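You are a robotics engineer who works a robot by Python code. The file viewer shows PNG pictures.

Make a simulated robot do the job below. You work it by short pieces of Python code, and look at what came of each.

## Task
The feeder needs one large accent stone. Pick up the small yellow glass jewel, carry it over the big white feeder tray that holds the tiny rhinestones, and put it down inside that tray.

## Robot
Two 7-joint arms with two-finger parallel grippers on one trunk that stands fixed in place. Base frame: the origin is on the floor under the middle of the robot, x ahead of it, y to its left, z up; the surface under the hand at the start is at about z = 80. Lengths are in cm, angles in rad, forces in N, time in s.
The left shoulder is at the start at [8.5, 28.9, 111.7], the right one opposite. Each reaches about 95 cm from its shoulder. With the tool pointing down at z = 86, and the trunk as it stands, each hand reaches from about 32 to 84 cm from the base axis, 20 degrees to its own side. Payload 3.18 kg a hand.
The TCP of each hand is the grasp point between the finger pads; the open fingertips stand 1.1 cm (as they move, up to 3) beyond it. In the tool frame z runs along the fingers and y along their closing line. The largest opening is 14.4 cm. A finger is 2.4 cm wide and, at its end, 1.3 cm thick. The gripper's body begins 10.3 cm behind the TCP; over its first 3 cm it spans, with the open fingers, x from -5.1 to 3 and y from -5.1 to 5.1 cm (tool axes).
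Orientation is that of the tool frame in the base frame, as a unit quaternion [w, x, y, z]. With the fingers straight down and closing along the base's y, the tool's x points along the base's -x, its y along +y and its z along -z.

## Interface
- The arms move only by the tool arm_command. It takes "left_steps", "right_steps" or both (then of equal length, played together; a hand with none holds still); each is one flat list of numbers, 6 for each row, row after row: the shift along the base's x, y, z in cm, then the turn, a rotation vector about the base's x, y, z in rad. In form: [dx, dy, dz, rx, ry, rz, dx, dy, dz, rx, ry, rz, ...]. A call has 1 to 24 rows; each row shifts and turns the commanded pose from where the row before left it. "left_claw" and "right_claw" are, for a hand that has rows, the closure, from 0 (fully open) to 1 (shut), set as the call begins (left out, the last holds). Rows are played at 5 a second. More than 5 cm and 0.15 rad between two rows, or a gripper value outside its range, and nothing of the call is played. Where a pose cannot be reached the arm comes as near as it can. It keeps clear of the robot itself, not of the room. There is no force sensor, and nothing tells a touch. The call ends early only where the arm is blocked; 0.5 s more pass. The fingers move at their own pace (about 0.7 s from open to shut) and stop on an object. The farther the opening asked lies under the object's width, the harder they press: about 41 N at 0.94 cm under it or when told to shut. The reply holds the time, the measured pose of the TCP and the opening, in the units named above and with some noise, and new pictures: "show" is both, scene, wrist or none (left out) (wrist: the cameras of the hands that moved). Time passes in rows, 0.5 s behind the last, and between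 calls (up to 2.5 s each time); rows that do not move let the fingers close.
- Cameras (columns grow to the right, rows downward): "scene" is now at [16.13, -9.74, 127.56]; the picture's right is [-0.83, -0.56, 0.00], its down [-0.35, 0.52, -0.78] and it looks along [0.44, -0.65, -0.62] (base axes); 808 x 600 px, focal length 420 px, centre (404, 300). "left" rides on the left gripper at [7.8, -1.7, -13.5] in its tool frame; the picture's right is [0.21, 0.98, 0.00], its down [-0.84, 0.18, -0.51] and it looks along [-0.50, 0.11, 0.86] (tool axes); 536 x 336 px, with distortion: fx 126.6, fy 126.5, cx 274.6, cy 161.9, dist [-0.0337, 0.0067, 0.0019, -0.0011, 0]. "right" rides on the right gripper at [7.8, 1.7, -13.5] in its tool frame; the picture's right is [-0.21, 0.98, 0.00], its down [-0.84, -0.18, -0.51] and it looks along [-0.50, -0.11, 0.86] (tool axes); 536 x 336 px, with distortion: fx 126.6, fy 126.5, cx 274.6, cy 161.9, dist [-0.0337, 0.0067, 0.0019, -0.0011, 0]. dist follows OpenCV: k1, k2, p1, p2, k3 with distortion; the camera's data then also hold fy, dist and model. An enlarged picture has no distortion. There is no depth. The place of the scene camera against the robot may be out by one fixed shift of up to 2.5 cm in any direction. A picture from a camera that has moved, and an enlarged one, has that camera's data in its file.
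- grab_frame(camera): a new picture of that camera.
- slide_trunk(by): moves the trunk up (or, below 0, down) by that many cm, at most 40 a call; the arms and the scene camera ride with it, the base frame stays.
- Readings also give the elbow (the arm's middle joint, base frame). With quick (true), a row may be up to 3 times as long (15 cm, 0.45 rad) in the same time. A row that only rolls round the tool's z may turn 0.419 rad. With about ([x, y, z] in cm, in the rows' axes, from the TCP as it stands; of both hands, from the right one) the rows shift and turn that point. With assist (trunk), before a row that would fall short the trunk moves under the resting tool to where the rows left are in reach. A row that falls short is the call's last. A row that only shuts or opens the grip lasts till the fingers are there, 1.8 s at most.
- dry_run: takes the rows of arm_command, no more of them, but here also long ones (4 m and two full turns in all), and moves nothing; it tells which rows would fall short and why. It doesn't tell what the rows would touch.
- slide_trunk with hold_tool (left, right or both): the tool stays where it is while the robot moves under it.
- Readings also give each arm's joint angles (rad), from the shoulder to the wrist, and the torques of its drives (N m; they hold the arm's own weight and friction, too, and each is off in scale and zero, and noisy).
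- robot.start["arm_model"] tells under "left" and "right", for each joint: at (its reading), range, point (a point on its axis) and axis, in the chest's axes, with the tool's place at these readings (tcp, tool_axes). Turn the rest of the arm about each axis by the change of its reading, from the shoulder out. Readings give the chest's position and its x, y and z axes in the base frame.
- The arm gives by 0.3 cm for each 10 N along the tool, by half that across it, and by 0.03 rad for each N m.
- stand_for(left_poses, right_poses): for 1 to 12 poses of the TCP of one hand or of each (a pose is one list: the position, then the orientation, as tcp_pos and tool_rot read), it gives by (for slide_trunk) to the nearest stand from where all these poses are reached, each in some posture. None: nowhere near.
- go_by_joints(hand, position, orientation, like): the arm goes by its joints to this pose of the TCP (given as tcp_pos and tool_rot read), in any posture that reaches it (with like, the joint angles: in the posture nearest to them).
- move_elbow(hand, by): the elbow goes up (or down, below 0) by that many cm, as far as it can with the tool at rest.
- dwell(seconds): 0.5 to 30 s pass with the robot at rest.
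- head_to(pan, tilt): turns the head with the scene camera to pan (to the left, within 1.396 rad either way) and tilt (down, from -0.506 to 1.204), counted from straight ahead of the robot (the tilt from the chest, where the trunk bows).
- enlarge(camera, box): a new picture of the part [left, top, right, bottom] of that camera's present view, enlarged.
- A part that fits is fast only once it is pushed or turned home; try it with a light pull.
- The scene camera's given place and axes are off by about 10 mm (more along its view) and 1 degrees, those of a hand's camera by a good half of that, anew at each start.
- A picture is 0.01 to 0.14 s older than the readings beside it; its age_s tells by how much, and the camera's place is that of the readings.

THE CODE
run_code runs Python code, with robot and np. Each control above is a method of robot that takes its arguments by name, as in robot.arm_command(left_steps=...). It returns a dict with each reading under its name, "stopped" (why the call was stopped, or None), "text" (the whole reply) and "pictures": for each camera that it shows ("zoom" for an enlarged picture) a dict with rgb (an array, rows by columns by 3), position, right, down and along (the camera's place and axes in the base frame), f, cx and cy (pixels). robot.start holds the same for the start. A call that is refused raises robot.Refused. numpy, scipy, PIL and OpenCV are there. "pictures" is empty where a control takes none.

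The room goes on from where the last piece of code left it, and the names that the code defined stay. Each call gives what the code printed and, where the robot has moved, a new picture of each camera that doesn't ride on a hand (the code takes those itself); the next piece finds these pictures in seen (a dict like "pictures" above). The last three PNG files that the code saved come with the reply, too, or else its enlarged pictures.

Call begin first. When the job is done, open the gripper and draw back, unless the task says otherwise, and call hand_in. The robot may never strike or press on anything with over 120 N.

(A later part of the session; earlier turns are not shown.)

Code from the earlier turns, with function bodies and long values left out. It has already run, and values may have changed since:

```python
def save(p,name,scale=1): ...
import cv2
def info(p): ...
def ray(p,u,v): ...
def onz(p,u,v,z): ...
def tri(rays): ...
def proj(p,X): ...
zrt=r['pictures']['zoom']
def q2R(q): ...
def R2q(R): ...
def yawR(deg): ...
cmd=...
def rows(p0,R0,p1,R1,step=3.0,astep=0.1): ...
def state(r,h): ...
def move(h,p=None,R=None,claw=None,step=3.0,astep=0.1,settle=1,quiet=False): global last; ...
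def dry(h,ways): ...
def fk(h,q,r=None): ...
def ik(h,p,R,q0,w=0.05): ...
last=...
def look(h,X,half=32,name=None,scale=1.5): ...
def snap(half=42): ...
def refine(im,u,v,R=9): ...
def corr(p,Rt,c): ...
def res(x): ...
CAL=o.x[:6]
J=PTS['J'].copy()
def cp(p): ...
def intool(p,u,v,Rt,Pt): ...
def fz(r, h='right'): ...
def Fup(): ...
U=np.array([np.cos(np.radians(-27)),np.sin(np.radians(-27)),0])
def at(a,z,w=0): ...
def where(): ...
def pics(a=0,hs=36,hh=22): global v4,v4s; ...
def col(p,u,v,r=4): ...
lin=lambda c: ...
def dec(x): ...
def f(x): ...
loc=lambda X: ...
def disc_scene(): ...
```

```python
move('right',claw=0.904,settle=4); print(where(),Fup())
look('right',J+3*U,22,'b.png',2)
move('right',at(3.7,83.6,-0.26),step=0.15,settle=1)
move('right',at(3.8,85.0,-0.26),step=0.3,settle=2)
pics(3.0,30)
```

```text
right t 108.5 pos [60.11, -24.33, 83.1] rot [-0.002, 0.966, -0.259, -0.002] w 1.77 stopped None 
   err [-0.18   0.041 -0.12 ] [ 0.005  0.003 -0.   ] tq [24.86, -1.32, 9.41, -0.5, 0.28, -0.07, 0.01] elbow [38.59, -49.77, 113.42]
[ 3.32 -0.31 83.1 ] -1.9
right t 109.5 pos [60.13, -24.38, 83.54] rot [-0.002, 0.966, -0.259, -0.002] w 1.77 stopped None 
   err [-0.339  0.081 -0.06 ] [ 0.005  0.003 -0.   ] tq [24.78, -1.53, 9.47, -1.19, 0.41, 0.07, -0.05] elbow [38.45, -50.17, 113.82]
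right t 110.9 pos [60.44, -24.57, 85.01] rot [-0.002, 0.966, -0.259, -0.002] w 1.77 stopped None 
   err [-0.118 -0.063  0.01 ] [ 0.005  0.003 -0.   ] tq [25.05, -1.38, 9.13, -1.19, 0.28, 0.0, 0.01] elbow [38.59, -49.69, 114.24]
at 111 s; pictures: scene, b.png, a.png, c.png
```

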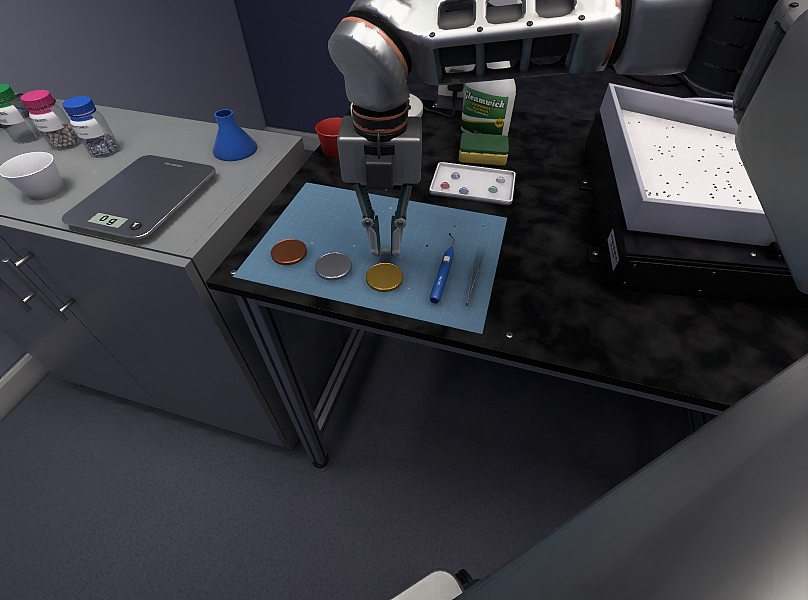

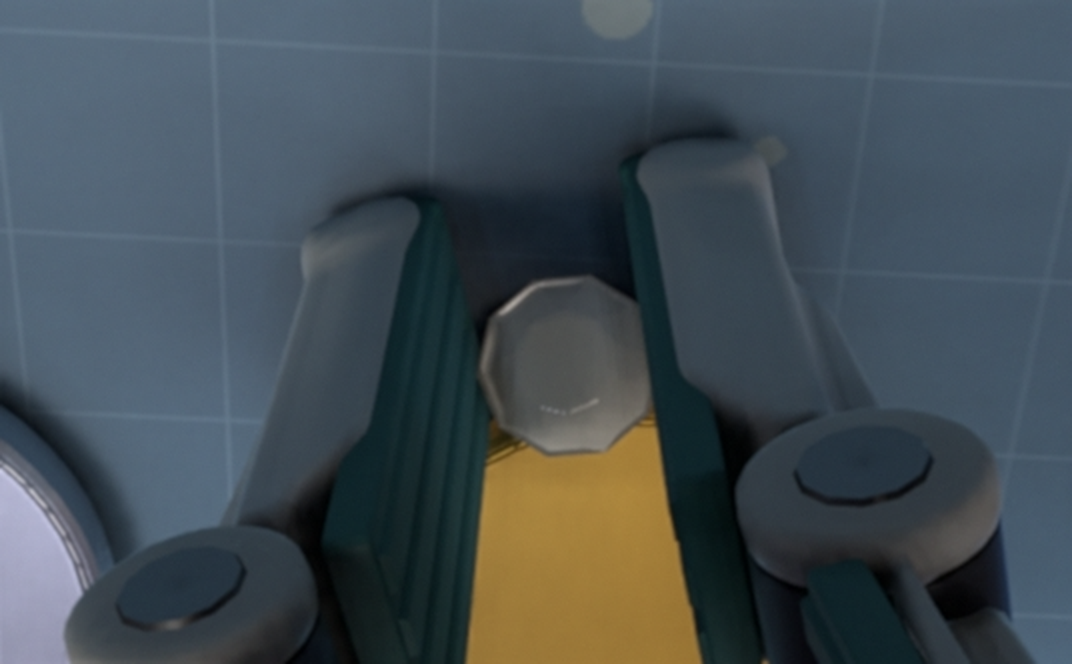

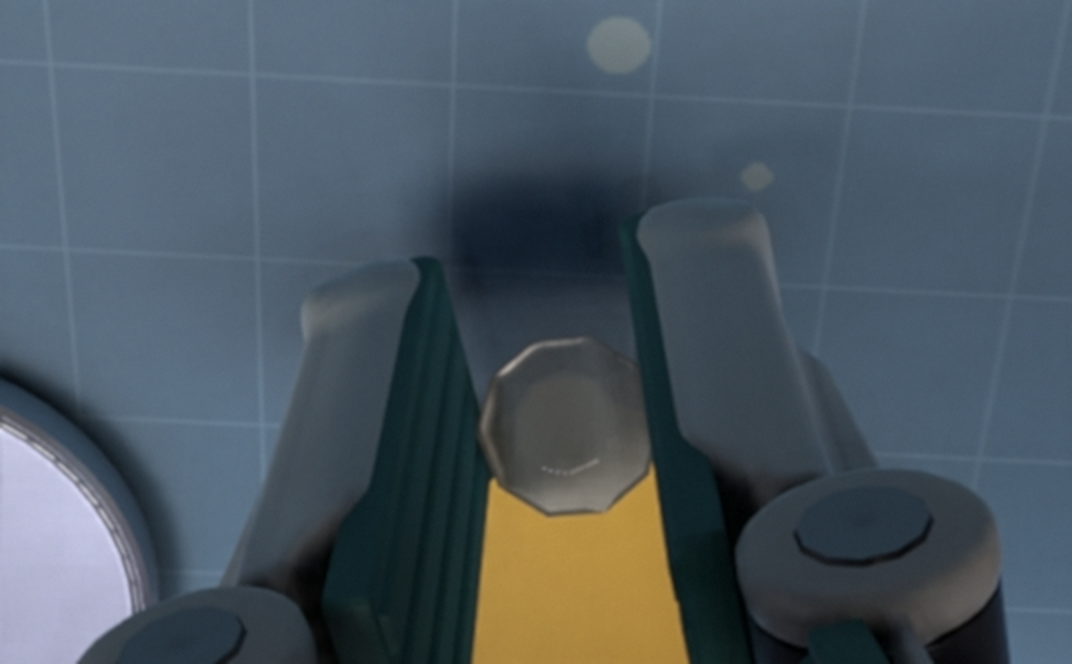

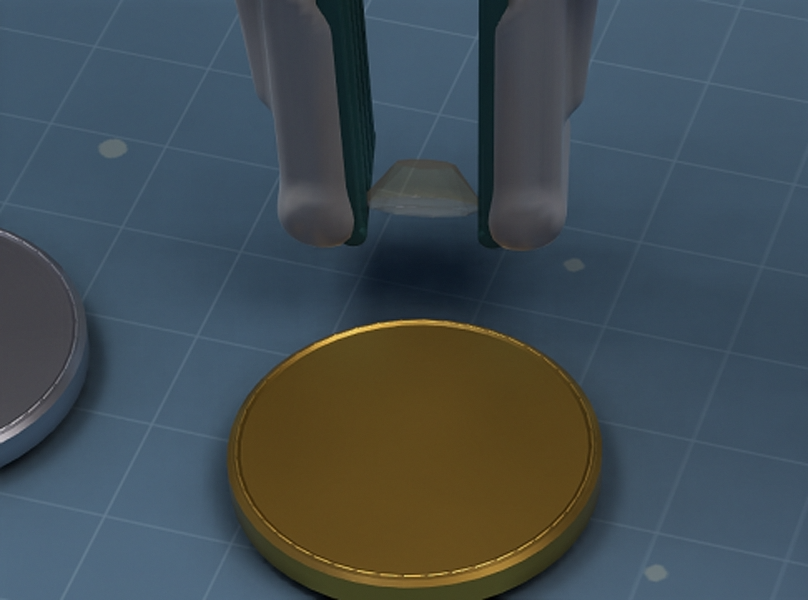

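```python
last=robot.dwell(seconds=4); print(last['right_grip_width'])
look('right',J+3*U,22,'a.png',2)
zrtc=corr(zrt,q2R(robot.start['right_tool_rot']),CAL)
pl=seen.get('right')
r0=robot.start
print('cal start cam',zrtc['position'])
for n,uv in [('nl',(384,151)),('fl',(314,307)),('fr',(151,195)),('nr',(156,28))]:
    print(n,[onz(zrtc,*uv,z).round(1).tolist() for z in (93,95,97)])
sc=seen['scene']
print('nl',tri([ray(zrtc,384,151),ray(sc,641,203)]),'fl',tri([ray(zrtc,314,307),ray(sc,610,84)]))
```

```text
1.77
cal start cam [ 37.479 -49.118 137.903]
nl [[42.2, -53.1, 93.0], [42.0, -53.0, 95.0], [41.8, -52.8, 97.0]]
fl [[71.0, -77.4, 93.0], [69.5, -76.1, 95.0], [68.0, -74.9, 97.0]]
fr [[40.3, -95.7, 93.0], [40.2, -93.6, 95.0], [40.0, -91.6, 97.0]]
nr [[21.1, -79.1, 93.0], [21.9, -77.7, 95.0], [22.6, -76.4, 97.0]]
nl (array([ 42.749, -52.797,  93.576]), [0.69, 0.69]) fl (array([ 71.174, -76.927,  93.514]), [0.49, 0.49])
at 115 s; pictures: scene, a.png
```

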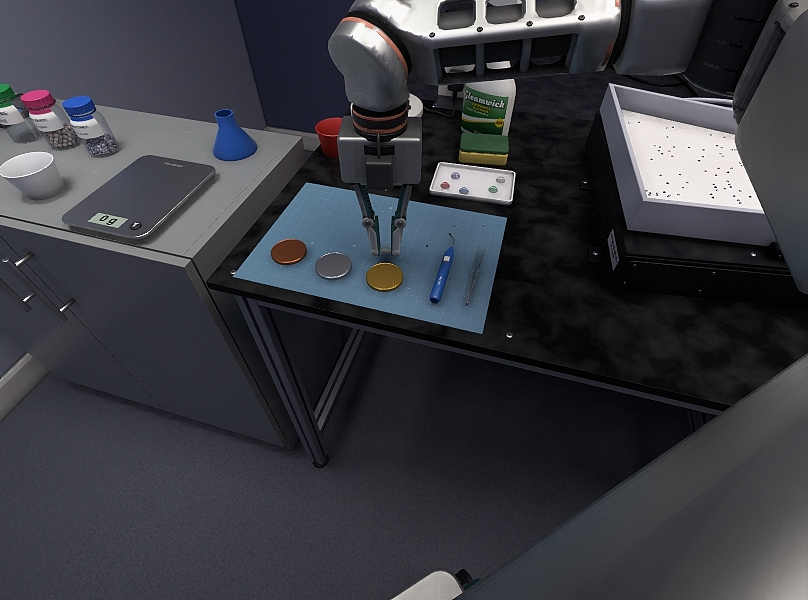

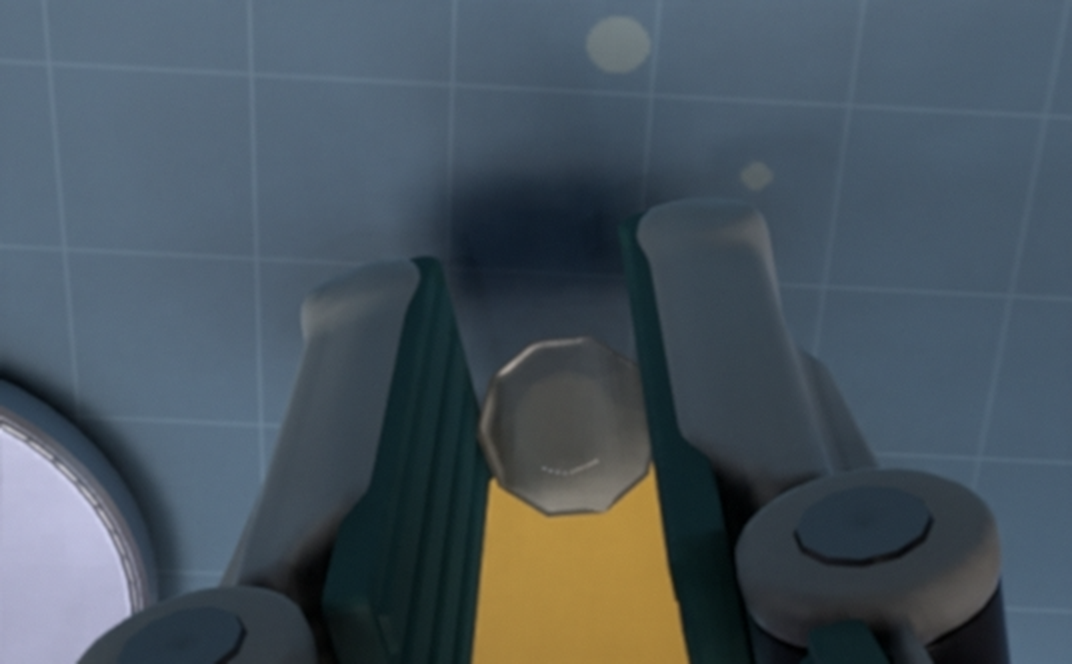

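```python
move('right',at(3.8,92,-0.26),step=1.5,settle=0,quiet=True)
move('right',[58,-30,107],step=2,settle=1,quiet=True)
move('right',[52,-44,107],step=2,settle=2)
p1=cp(robot.grab_frame(camera='right')['pictures']['right']); save(p1,'a.png',2)
r=robot.head_to(pan=-1.2,tilt=0.45)
dry('right',[([47,-68,107],yawR(150)),([47,-68,93],yawR(150))])
```

```text
right t 121.0 pos [51.87, -43.95, 106.98] rot [-0.003, 0.966, -0.259, -0.002] w 1.77 stopped None 
   err [-0.13  0.05 -0.02] [ 0.007  0.002 -0.   ] tq [17.59, -9.09, 8.45, -3.91, 0.13, 0.02, -0.04] elbow [23.69, -60.1, 123.49]
every row is in reach
at 122 s; pictures: scene, a.png
```

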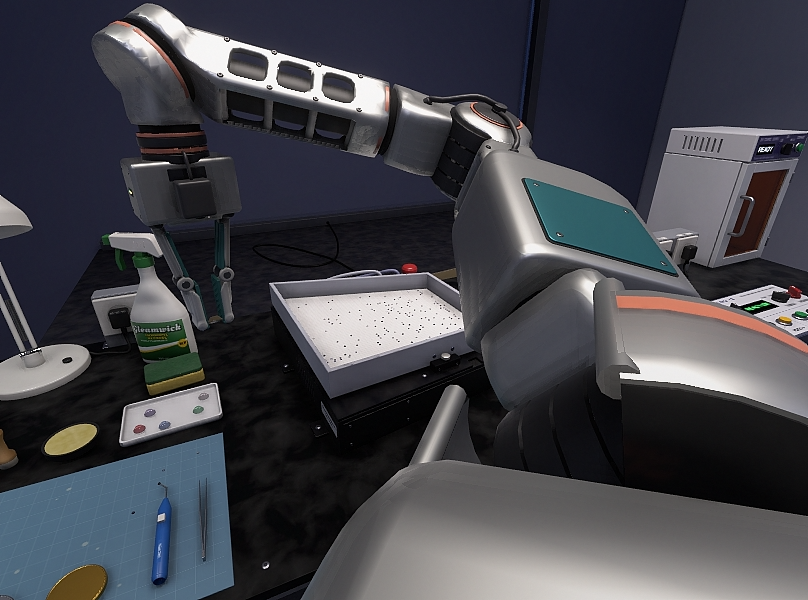

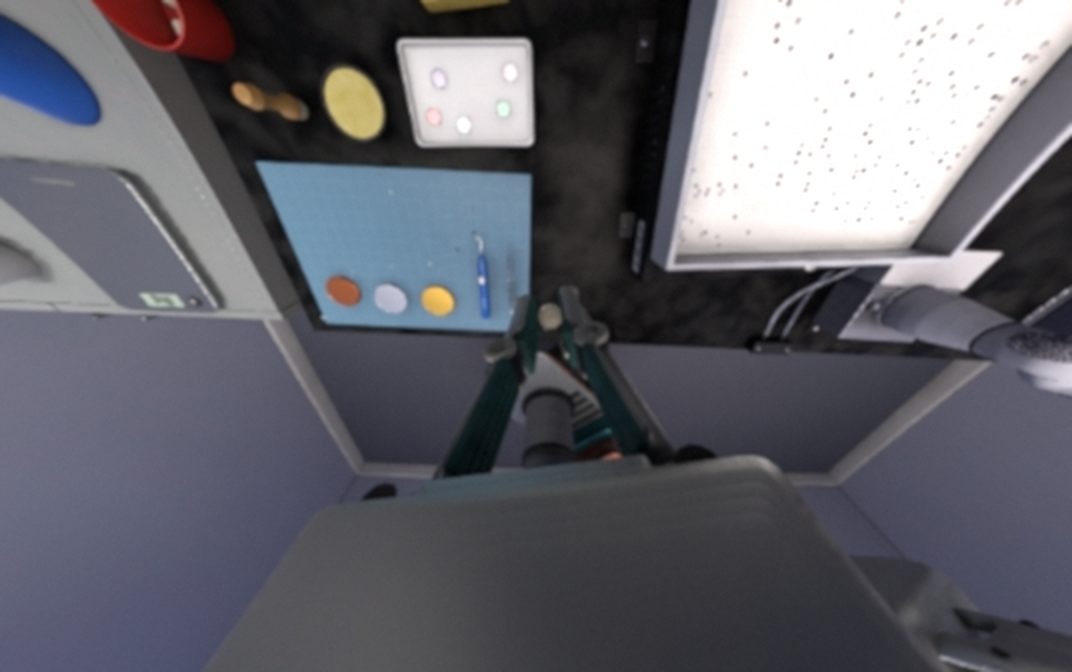

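```python
m1=cp(robot.enlarge(camera='right',box=[400,105,536,230])['pictures']['zoom']); save(m1,'a.png',2)
move('right',[54,-46,116],step=2,settle=2)
m2=cp(robot.enlarge(camera='right',box=[385,105,536,230])['pictures']['zoom']); save(m2,'b.png',2)
p2=cp(robot.grab_frame(camera='right')['pictures']['right']); save(p2,'c.png',2)
print(info(m1),info(m2))
```

```text
right t 124.0 pos [53.85, -46.01, 115.94] rot [0.001, 0.966, -0.258, 0.0] w 1.77 stopped None 
   err [-0.15 -0.01 -0.06] [-0.002  0.001  0.002] tq [18.22, -9.62, 7.92, -4.46, 0.13, -0.17, 0.04] elbow [24.53, -57.21, 128.85]
{'position': array([ 58.11 , -49.764, 120.388]), 'right': array([-0.67 , -0.743, -0.001]), 'down': array([-0.634,  0.571,  0.521]), 'along': array([-0.386,  0.35 , -0.854]), 'f': 320.8, 'cx': -207.9, 'cy': 153.0, 'age_s': 0.038} {'position': array([ 60.081, -51.673, 129.373]), 'right': array([-0.67 , -0.742, -0.001]), 'down': array([-0.634,  0.573,  0.519]), 'along': array([-0.385,  0.348, -0.855]), 'f': 320.6, 'cx': -207.3, 'cy': 153.0, 'age_s': 0.042}
at 124 s; pictures: scene, a.png, b.png, c.png
```

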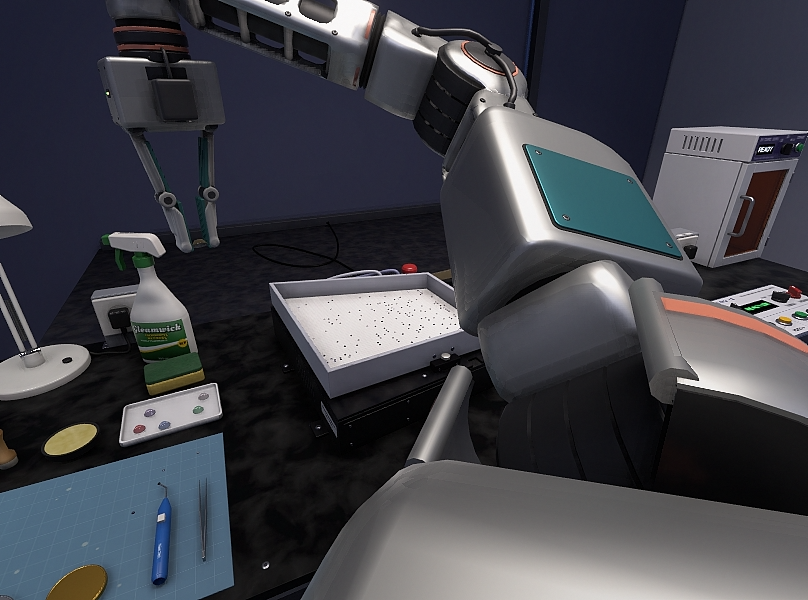

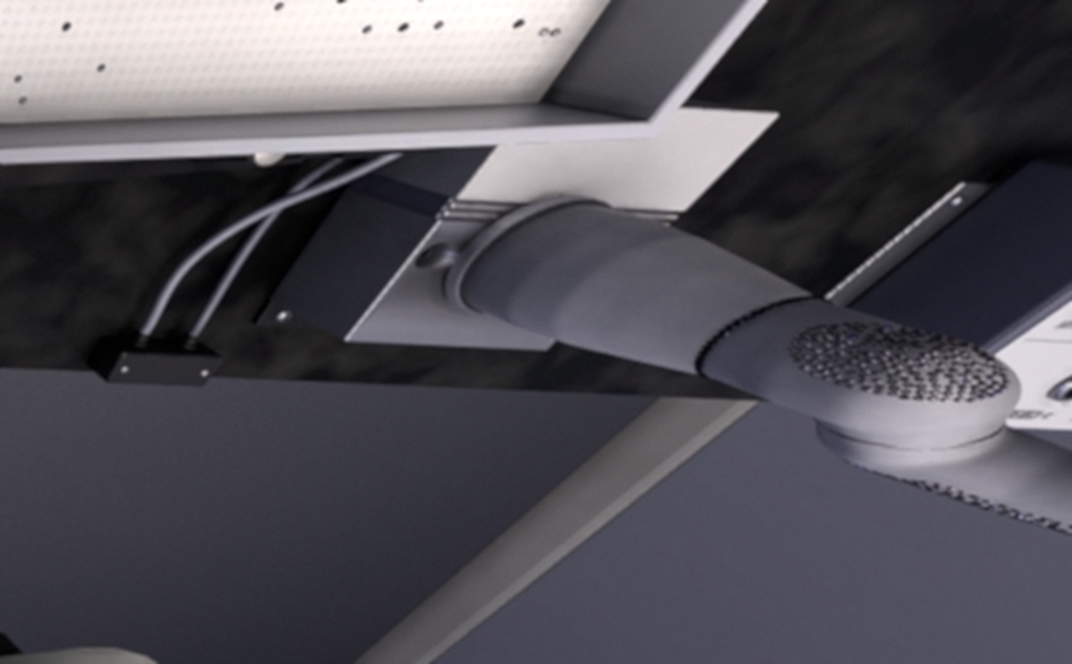

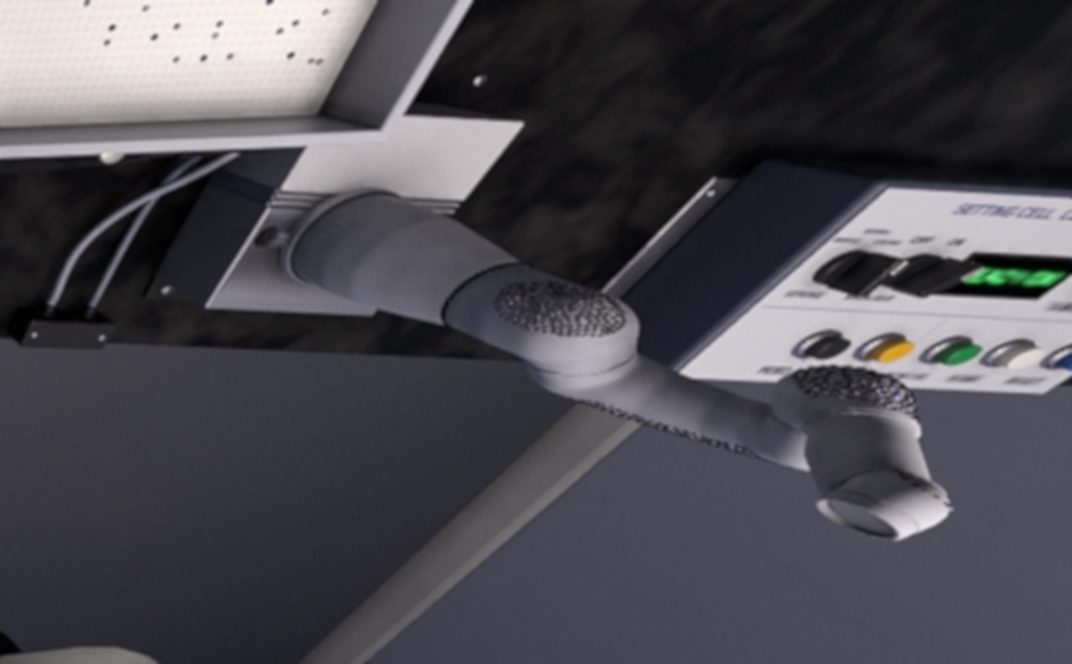

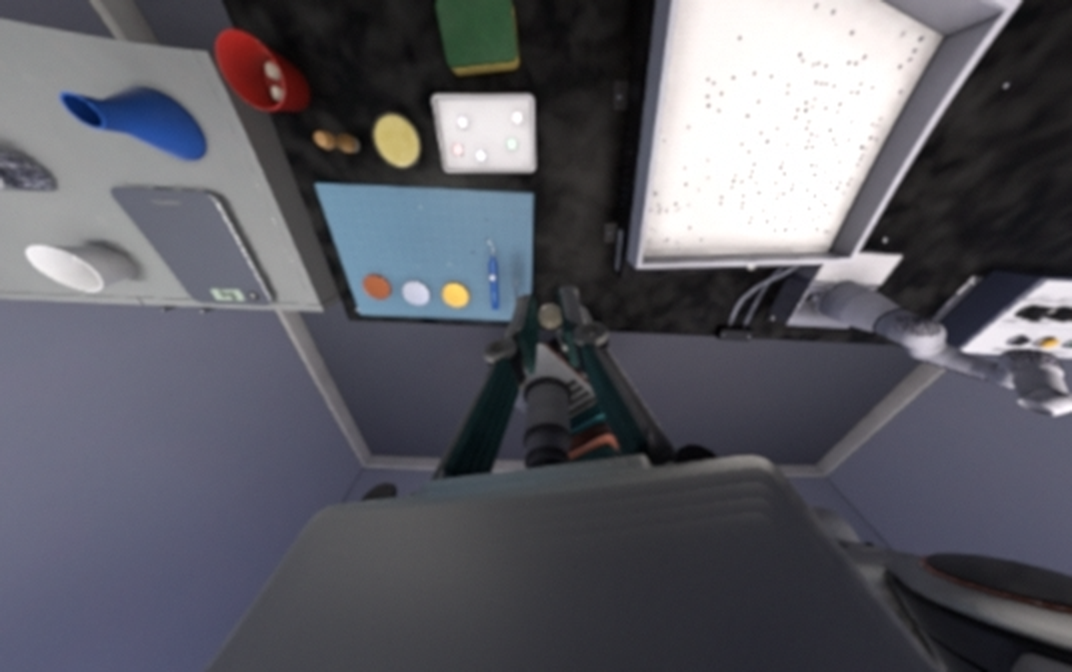

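```python
T=lambda a,b:tri([ray(m1,a[0]/2,a[1]/2),ray(m2,b[0]/2,b[1]/2)])
print('joint cap',T((900,360),(560,308)))
print('pedestal corner',T((347,340),(207,306)),T((778,113),(524,121)))
print('tray nr rim',T((655,137),(385,141)),'floor corner',T((541,102),(321,115)))
print('stones',T((518,23),(291,55)),T((403,27),(203,58)),T((366,29),(176,59)))
print('nl rim',tri([ray(p1,668/2,269/2),ray(p2,636/2,269/2),ray(zrtc,384,151)]))
# upper part of machine: along the ray, same horizontal distance as the joint cap
X,_=T((900,360),(560,308))
for uv in [(855,390),(885,510),(950,505)]:
    o_,d_=ray(m2,uv[0]/2,uv[1]/2)
    print(uv,[(o_+d_*t/np.linalg.norm(d_[:2])).round(0).tolist() for t in (42,48,54,60)])
q=np.array(last['right_joint angles'])
for tgt in ([48,-62,107],[48,-62,93],[52,-68,107],[52,-68,93],[47,-68,93]):
    qq,e=ik('right',np.array(tgt,float),yawR(150),q); print(tgt,qq,round(e,2),fk('right',qq)[2][3:5].round(1).tolist())
```

```text
joint cap (array([ 10.256, -79.347,  99.017]), [0.11, 0.11])
pedestal corner (array([  8.535, -70.208,  86.702]), [0.06, 0.06]) (array([  9.171, -90.583,  86.053]), [0.05, 0.05])
tray nr rim (array([ 21.673, -78.045,  93.381]), [0.06, 0.06]) floor corner (array([ 21.611, -78.629,  88.987]), [0.1, 0.1])
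stones (array([ 27.126, -77.854,  89.367]), [0.07, 0.07]) (array([ 30.63 , -73.793,  89.662]), [0.06, 0.06]) (array([ 31.507, -72.68 ,  89.505]), [0.05, 0.05])
nl rim (array([ 42.199, -53.131,  93.122]), [0.22, 0.22, 0.03])
(855, 390) [[24.0, -73.0, 113.0], [19.0, -76.0, 111.0], [13.0, -79.0, 109.0], [8.0, -82.0, 107.0]]
(885, 510) [[23.0, -70.0, 116.0], [17.0, -73.0, 114.0], [12.0, -76.0, 112.0], [6.0, -79.0, 110.0]]
(950, 505) [[23.0, -71.0, 116.0], [18.0, -74.0, 115.0], [12.0, -77.0, 113.0], [7.0, -80.0, 111.0]]
[48, -62, 107] [ 2.746  1.318 -2.23   1.507 -2.317  2.454 -0.282] 0.0 [[16.4, -63.5, 120.4], [26.6, -65.1, 124.6]]
[48, -62, 93] [ 2.448  1.467 -2.169  1.661 -2.185  2.055  0.009] 0.0 [[14.6, -64.8, 114.5], [25.6, -66.0, 115.8]]
[52, -68, 107] [ 2.619  1.189 -2.241  1.167 -2.218  2.322 -0.431] 0.0 [[20.2, -61.8, 122.7], [30.0, -65.8, 126.1]]
[52, -68, 93] [ 2.342  1.339 -2.153  1.34  -2.087  1.962 -0.154] 0.0 [[18.6, -63.7, 116.5], [29.2, -67.2, 117.3]]
[47, -68, 93] [ 2.474  1.498 -2.183  1.515 -2.239  2.089 -0.183] 0.0 [[13.6, -65.0, 113.9], [24.3, -68.1, 115.3]]
at 124 s; pictures: none, as the robot has not moved
```

```python
last=robot.slide_trunk(by=14,hold_tool='right'); print(last['text'])
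q=np.array(last['right_joint angles'])
for tgt in ([52,-70,107],[52,-70,92.4],[54,-72,92.4]):
    qq,e=ik('right',np.array(tgt,float),yawR(150),q); print(tgt,qq,round(e,2),fk('right',qq)[2][3:5].round(1).tolist())
state(last,'right')
t1=cp(robot.enlarge(camera='right',box=[310,0,500,140])['pictures']['zoom']); save(t1,'a.png',2)
```

```text
time: 126.7
left_tcp_pos: [42.12, 16.1, 133.08]
left_tool_rot: [-0.001, -0.001, 1.0, -0.002]
left_grip_width: 14.4
left_joint angles: [2.36, 0.553, -1.672, 1.707, -1.656, 2.239, -2.74]
left_joint torques: [17.2, -1.49, 7.6, -4.78, 0.03, -0.3, 0.09]
left_elbow: [28.08, 45.25, 148.83]
right_tcp_pos: [53.81, -46.03, 115.94]
right_tool_rot: [0.001, 0.966, -0.258, 0.001]
right_grip_width: 1.77
right_joint angles: [2.168, 1.04, -1.991, 1.574, -1.979, 2.063, 0.312]
right_joint torques: [19.23, -7.62, 8.31, -2.95, 0.34, -0.23, -0.02]
right_elbow: [23.09, -58.76, 136.66]
trunk travel left (down, up): [-34.0, 2.9]
chest position: [2.96, 0.03, 125.94]
chest axes: [[1.0, 0.0, 0.0006], [0.0, 1.0, 0.0], [-0.0006, 0.0, 1.0]]
head pan, tilt: [-1.201, 0.449]
[52, -70, 107] [ 2.054  1.213 -2.113  1.109 -2.     1.907 -0.239] 0.0 [[19.2, -62.0, 131.6], [29.4, -66.6, 132.2]]
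[52, -70, 92.4] [ 1.7    1.209 -2.048  1.092 -1.803  1.521 -0.079] 0.0 [[20.5, -61.9, 126.5], [30.4, -66.6, 124.1]]
[54, -72, 92.4] [ 1.626  1.121 -1.994  0.891 -1.765  1.548 -0.202] 0.0 [[23.4, -60.4, 125.7], [32.8, -66.1, 123.6]]
right t 126.7 pos [53.81, -46.03, 115.94] rot [0.001, 0.966, -0.258, 0.001] w 1.77 stopped None 
   err [-0.19 -0.03 -0.06] [-0.002 -0.001  0.002] tq [19.23, -7.62, 8.31, -2.95, 0.34, -0.23, -0.02] elbow [23.09, -58.76, 136.66]
at 127 s; pictures: scene, a.png
```

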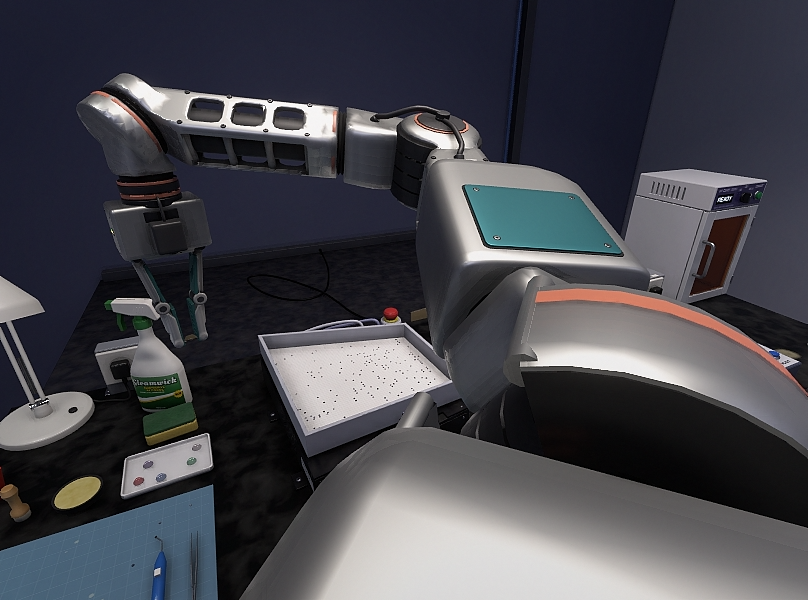

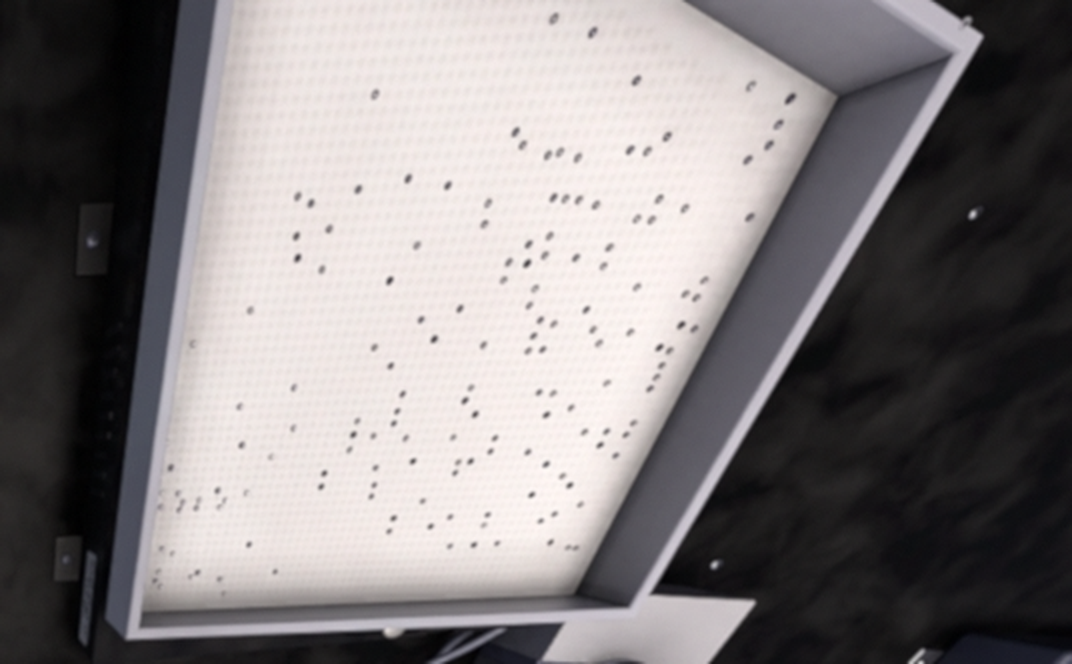

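```python
g=cv2.cvtColor(t1['rgb'],cv2.COLOR_RGB2GRAY).astype(np.float32)
dd=cv2.medianBlur(g.astype(np.uint8),11).astype(float)-g
poly=np.array([(236,0),(675,0),(828,97),(574,588),(148,606)])//2
mask=np.zeros(g.shape,np.uint8); cv2.fillPoly(mask,[poly.astype(np.int32)],1)
n_,lab,st,cen=cv2.connectedComponentsWithStats(((dd>22)&(mask>0)).astype(np.uint8))
S=np.array([onz(t1,u+.5,v+.5,89.4) for u,v in cen[1:]]); print(len(S))
F=np.array([onz(t1,u,v,89.3) for u,v in poly]); print(F)
best=[]
for x in np.arange(35,60,.5):
    for y in np.arange(-85,-55,.5):
        dw=cv2.pointPolygonTest(F[:,:2].astype(np.float32),(float(x),float(y)),True)
        if dw>4: best.append((round(np.min(np.hypot(S[:,0]-x,S[:,1]-y)),2),x,y,round(dw,1)))
best.sort(reverse=True); out=[]
for b_ in best:
    if all(np.hypot(b_[1]-o_[1],b_[2]-o_[2])>3 for o_ in out): out.append(b_)
    if len(out)>5: break
print(np.array(out))
```

```text
154
[[ 63.084 -73.012  89.3  ]
 [ 49.685 -87.807  89.3  ]
 [ 41.123 -92.813  89.3  ]
 [ 22.761 -78.209  89.3  ]
 [ 41.573 -55.518  89.3  ]]
[[  3.13  38.   -66.5    4.3 ]
 [  2.79  48.5  -71.5    8.  ]
 [  2.45  41.5  -65.     6.  ]
 [  2.44  57.   -73.5    4.2 ]
 [  2.41  49.5  -68.     4.7 ]
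 [  2.4   45.5  -70.5    9.1 ]]
at 127 s; pictures: none, as the robot has not moved
```

```python
dry('right',[([48.3,-71.3,108],yawR(150)),([48.3,-71.3,92],yawR(150))])
move('right',[48.3,-71.3,110],step=2,settle=2)
p3=cp(robot.grab_frame(camera='right')['pictures']['right']); save(p3,'b.png',2)
t2=cp(look('right',np.array([48.3,-71.3,89.4]),45,'a.png',2))
```

```text
every row is in reach
right t 129.9 pos [47.93, -71.22, 109.87] rot [0.0, 0.966, -0.258, 0.0] w 1.77 stopped None 
   err [-0.37  0.08 -0.13] [-0.    -0.     0.002] tq [15.31, -11.65, 8.29, -0.67, 0.18, -0.17, -0.08] elbow [15.49, -63.81, 131.57]
at 130 s; pictures: scene, b.png, a.png
```

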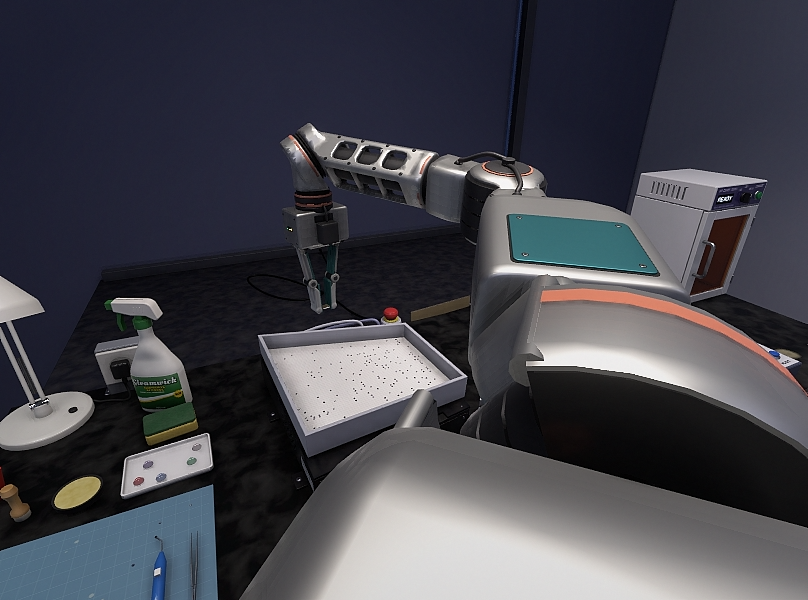

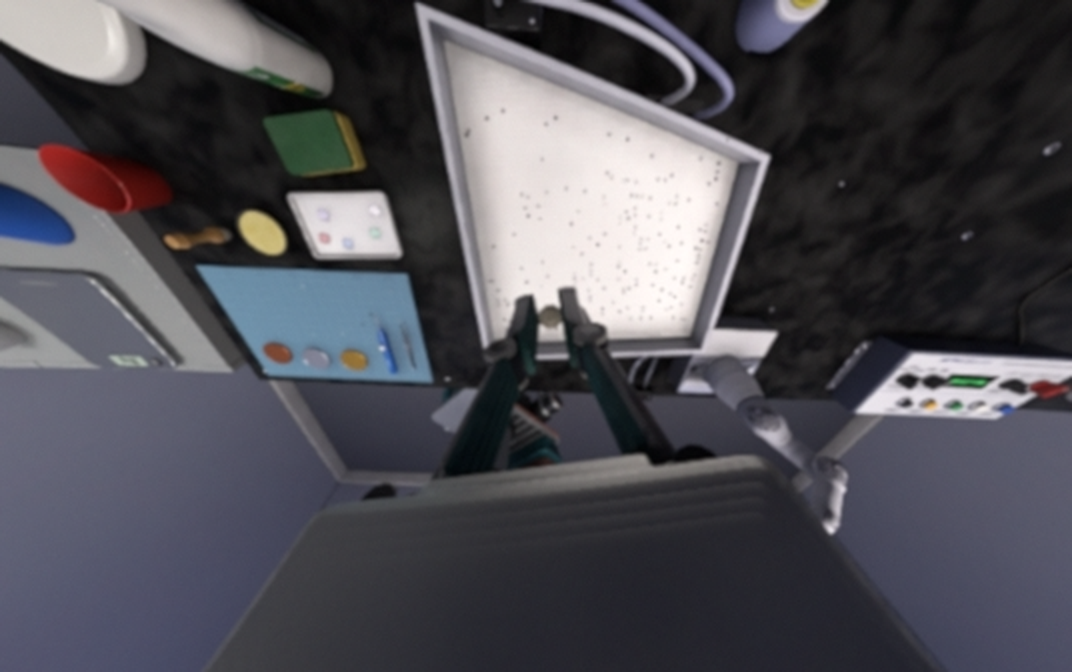

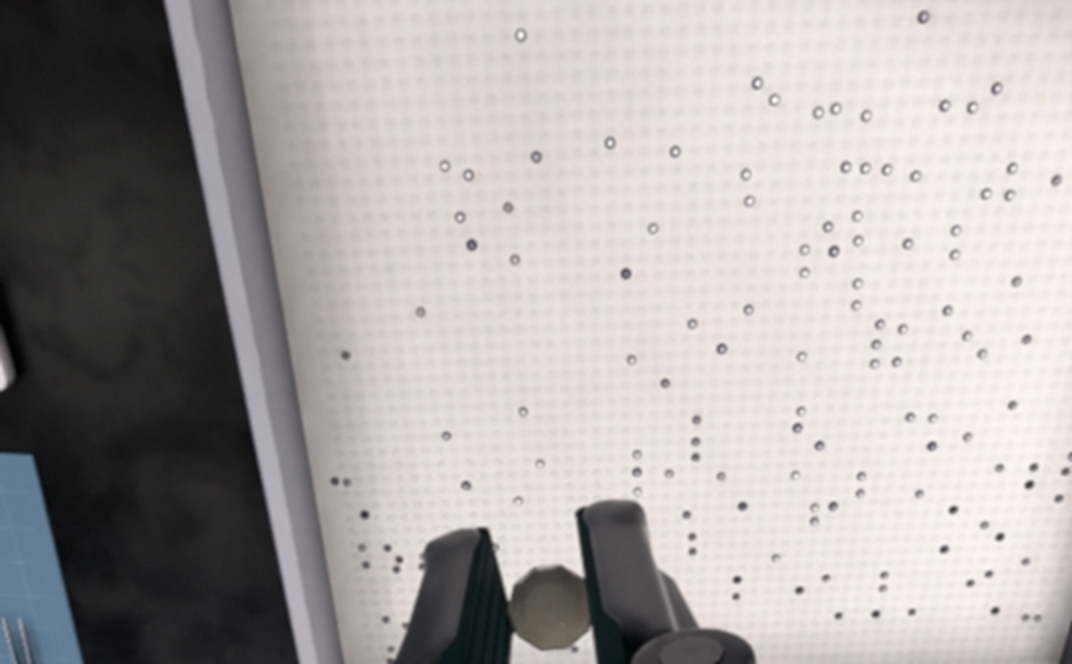

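```python
for a_,b_ in [((389,281),(626,273)),((297,258),(472,245)),((250,311),(420,312)),((374,348),(631,360)),((294,388),(523,411)),((322,270),(515,260))]:
    print(tri([ray(t1,a_[0]/2,a_[1]/2),ray(t2,b_[0]/2,b_[1]/2)]))
m3=cp(robot.enlarge(camera='right',box=[340,165,440,275])['pictures']['zoom']); save(m3,'a.png',2)
print('top',tri([ray(m2,870/2,515/2),ray(p3,832/2,525/2)]),tri([ray(m2,855/2,390/2),ray(p3,830/2,472/2)]))
move('right',[48.4,-71.3,101],step=1.5,settle=2)
```

```text
(array([ 47.932, -75.231,  88.215]), [0.04, 0.04])
(array([ 52.388, -71.738,  88.377]), [0.03, 0.03])
(array([ 52.024, -68.709,  88.544]), [0.0, 0.0])
(array([ 45.442, -73.39 ,  88.382]), [0.07, 0.07])
(array([ 46.772, -69.008,  88.539]), [0.05, 0.05])
(array([ 50.98 , -72.541,  88.402]), [0.02, 0.02])
top (array([  6.199, -78.206, 110.739]), [0.49, 0.49]) (array([  8.346, -81.797, 106.982]), [0.3, 0.3])
right t 131.8 pos [48.13, -71.26, 101.04] rot [0.001, 0.966, -0.258, 0.001] w 1.77 stopped None 
   err [-0.27  0.04  0.04] [-0.002 -0.001  0.002] tq [14.29, -8.5, 9.31, -1.54, 0.4, -0.17, 0.03] elbow [15.53, -63.94, 129.0]
at 132 s; pictures: scene, a.png
```

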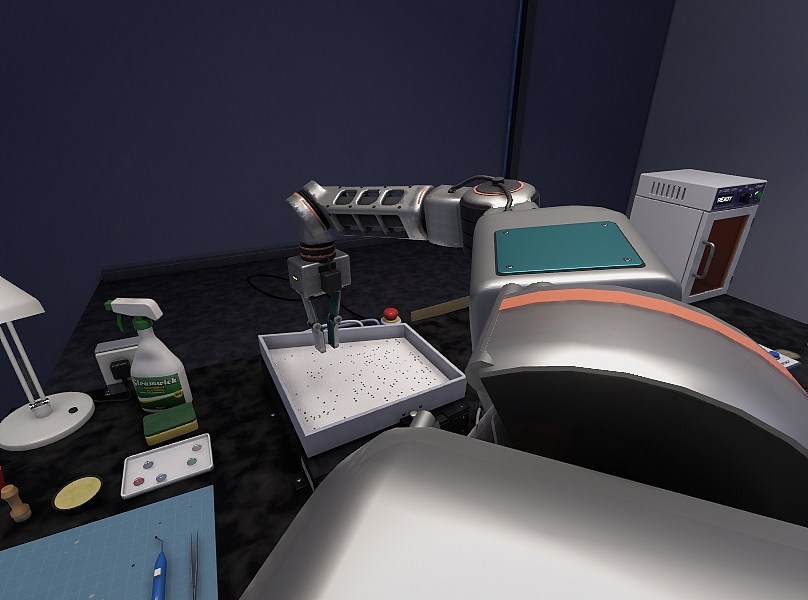

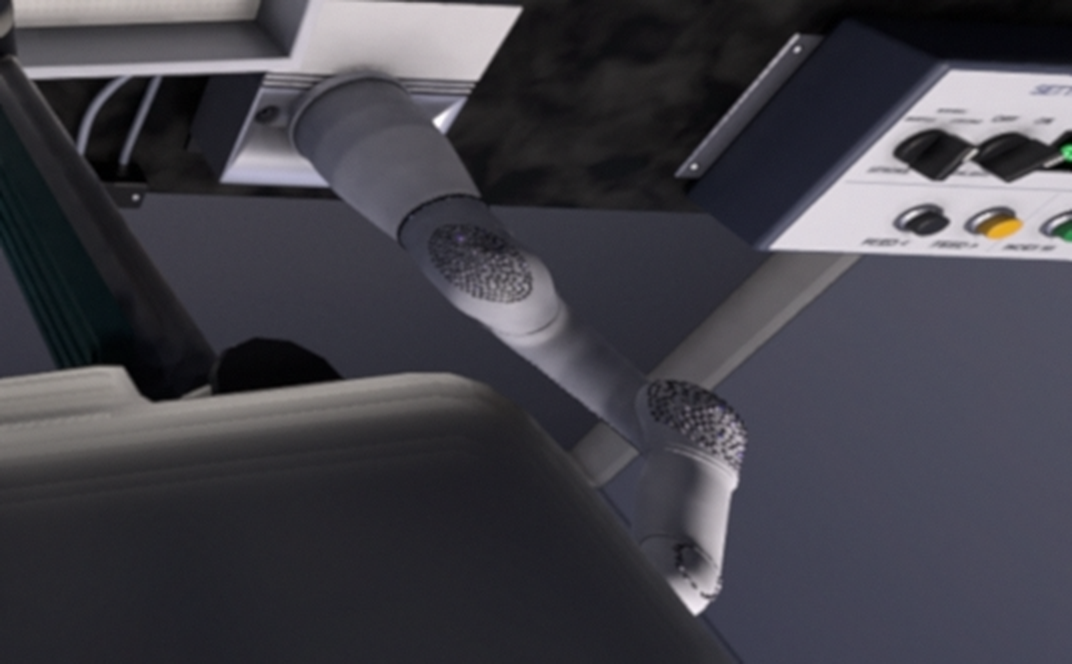

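```python
move('right',[48.4,-71.3,94.3],step=1.0,settle=2)
TG=np.array([48.3,-71.3,88.4])
t3=cp(look('right',TG,40,'a.png',2)); ts=look('scene',TG+[0,0,2],36,'c.png',1)
```

```text
right t 133.7 pos [48.31, -71.29, 94.28] rot [0.001, 0.966, -0.258, 0.001] w 1.77 stopped None 
   err [-0.09  0.01 -0.02] [-0.002 -0.001  0.002] tq [14.93, -5.63, 8.41, -2.3, 0.29, -0.21, 0.06] elbow [16.18, -63.55, 127.2]
at 134 s; pictures: scene, a.png, c.png
```

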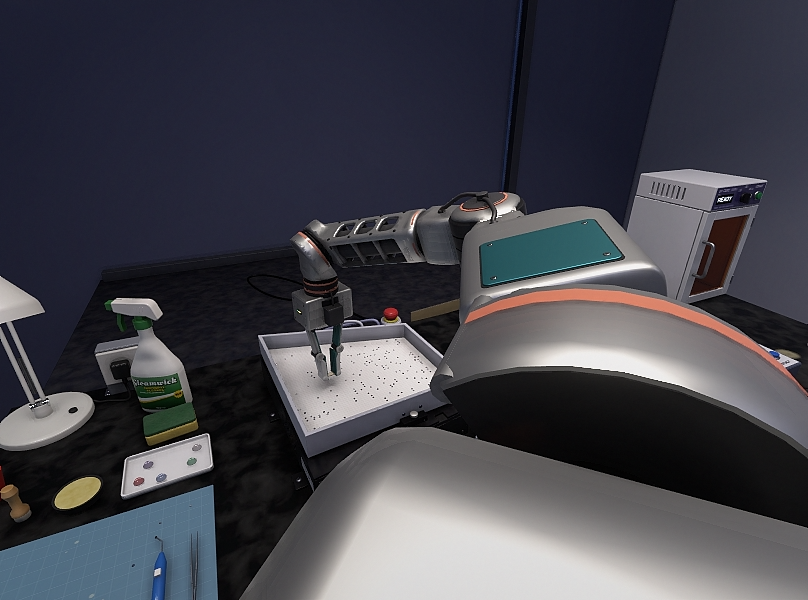

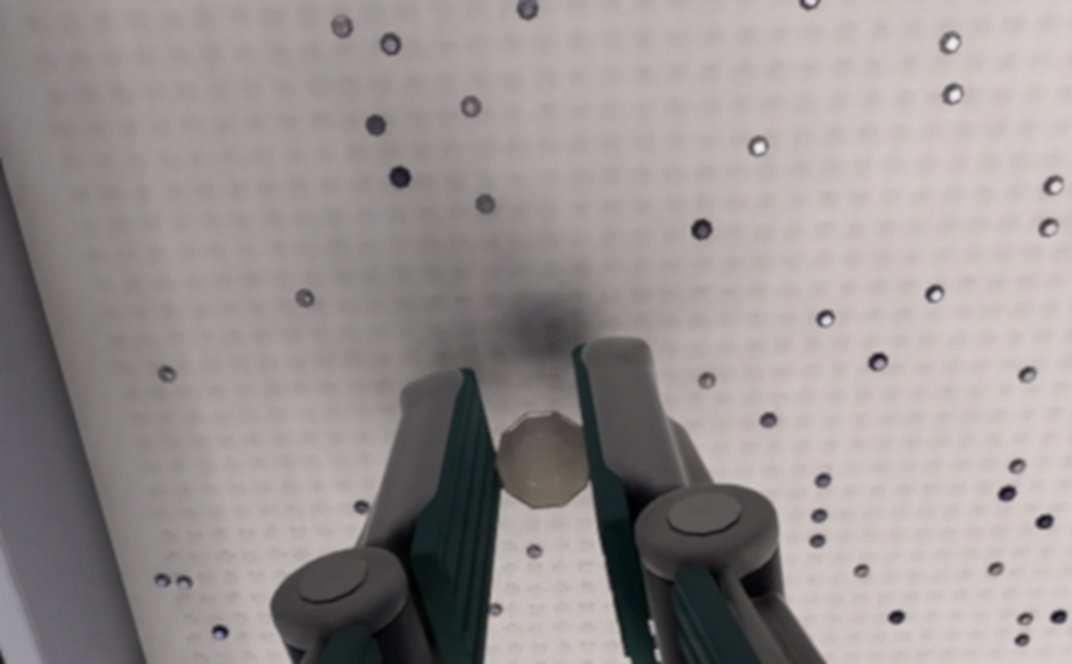

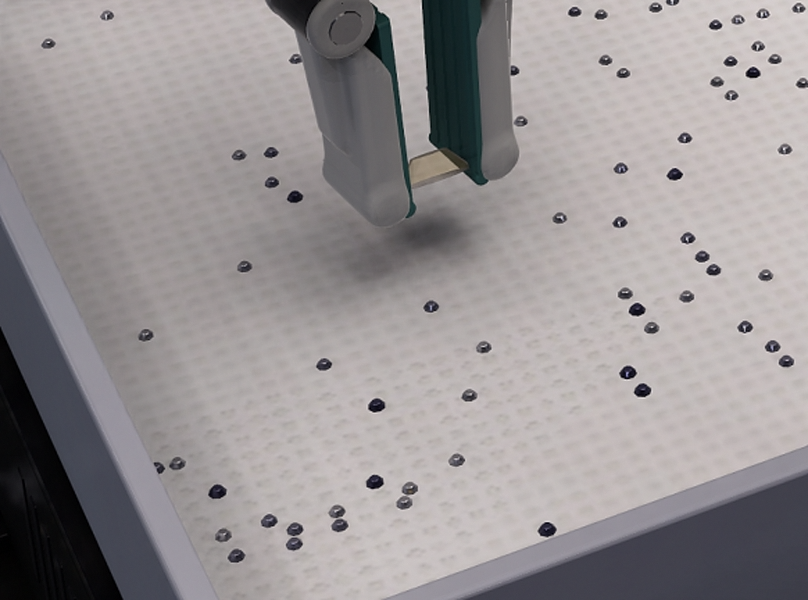

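```python
zs=[]
for a_,b_ in [((626,273),(702,229)),((472,245),(400,177)),((420,312),(305,298)),((631,360),(707,380)),((523,411),(534,551)),((515,260),(486,204))]:
    X,e=tri([ray(t2,a_[0]/2,a_[1]/2),ray(t3,b_[0]/2,b_[1]/2)]); print(X,e); zs.append(X[2])
zf=np.median(zs); print(zf)
move('right',[48.4,-71.3,max(92.6,zf+3.9)],step=0.4,settle=2)
Jz=fz(last); print(Jz)
base=np.mean([move('right',settle=0,quiet=True)['right_joint torques'] for _ in range(2)],0)
z=cmd['right'][0][2]
while z>zf+2.2:
    z-=0.17
    move('right',[48.4,-71.3,z],settle=1,quiet=True); print(round(z,2),last['right_tcp_pos'],last['right_grip_width'],Fup())
    if Fup()>2.8 or last['right_tcp_pos'][2]-z>0.3: break
t3=cp(look('right',TG,30,'a.png',2)); ts=look('scene',TG+[0,0,1],26,'c.png',1)
```

```text
[ 47.789 -75.236  87.689] [0.04, 0.04]
[ 52.378 -71.572  87.491] [0.07, 0.07]
[ 52.045 -68.563  88.011] [0.06, 0.06]
[ 45.248 -73.373  87.943] [0.04, 0.04]
[ 47.776 -70.517  94.231] [0.26, 0.26]
[ 50.863 -72.354  87.12 ] [0.03, 0.03]
87.81612622091635
right t 135.2 pos [48.14, -71.25, 92.48] rot [0.001, 0.966, -0.258, 0.001] w 1.77 stopped None 
   err [-0.26  0.05 -0.12] [-0.002 -0.001  0.002] tq [15.31, -4.43, 8.17, -2.39, 0.25, -0.2, -0.02] elbow [16.48, -63.44, 126.86]
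[ 0.432 -0.088  0.316 -0.064 -0.001 -0.     0.   ]
92.43 [48.13, -71.37, 92.25] 1.77 1.4
92.26 [48.27, -71.32, 92.08] 1.77 0.8
92.09 [48.27, -71.31, 92.04] 1.77 2.5
91.92 [48.3, -71.19, 92.14] 1.77 5.8
at 138 s; pictures: scene, a.png, c.png
```

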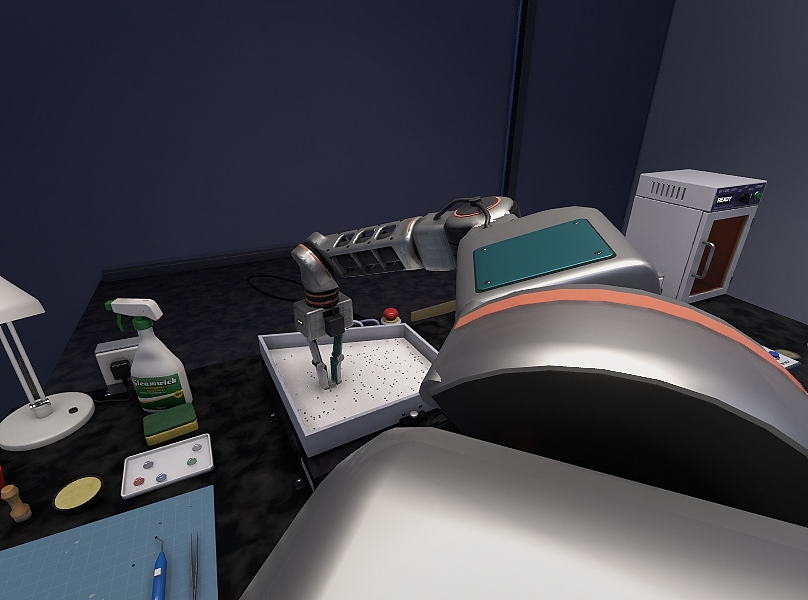

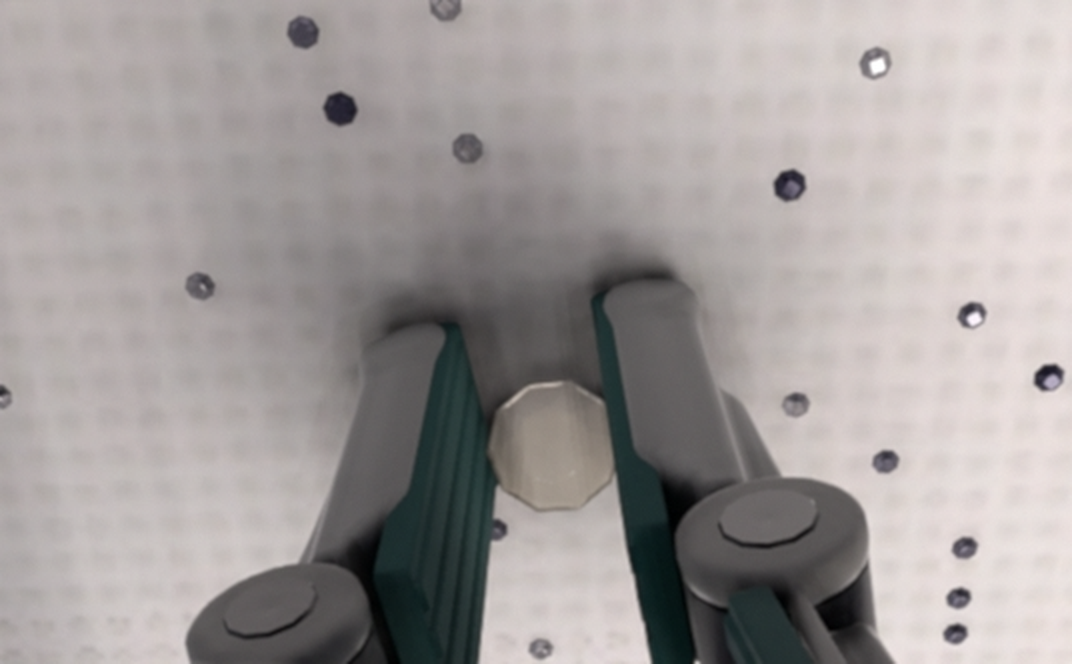

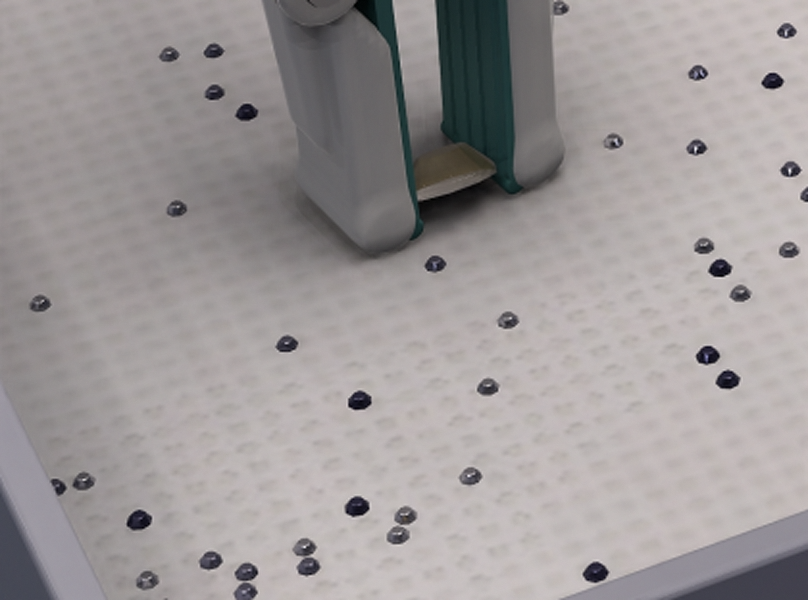

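```python
move('right',[48.35,-71.3,92.2],settle=1); print(Fup())
move('right',claw=0.825,settle=4)
look('right',TG,30,'b.png',2)
move('right',[48.35,-71.3,94],step=0.5,settle=0,quiet=True)
move('right',[48.35,-71.3,102],step=2,settle=2)
t3=cp(look('right',TG+[0,0,.9],26,'a.png',2)); ts=look('scene',TG+[0,0,1],26,'c.png',1)
```

```text
right t 138.4 pos [48.28, -71.2, 92.15] rot [0.001, 0.966, -0.259, 0.001] w 1.77 stopped None 
   err [-0.07  0.1  -0.05] [-0.002 -0.001 -0.   ] tq [14.82, -3.9, 7.4, -2.1, 0.08, 0.18, 0.01] elbow [16.94, -63.69, 126.76]
2.7
right t 139.8 pos [48.11, -71.3, 92.04] rot [0.001, 0.966, -0.259, 0.001] w 2.46 stopped None 
   err [-0.24  0.   -0.16] [-0.002 -0.001 -0.   ] tq [15.11, -5.04, 8.13, -2.03, 0.33, -0.17, 0.03] elbow [16.94, -63.69, 126.76]
right t 142.4 pos [48.08, -71.27, 101.81] rot [0.0, 0.966, -0.259, 0.002] w 2.46 stopped None 
   err [-0.27  0.03 -0.19] [-0.001 -0.004 -0.   ] tq [15.61, -9.2, 8.47, -2.02, 0.15, -0.05, -0.05] elbow [15.23, -63.77, 129.33]
at 142 s; pictures: scene, b.png, a.png, c.png
```

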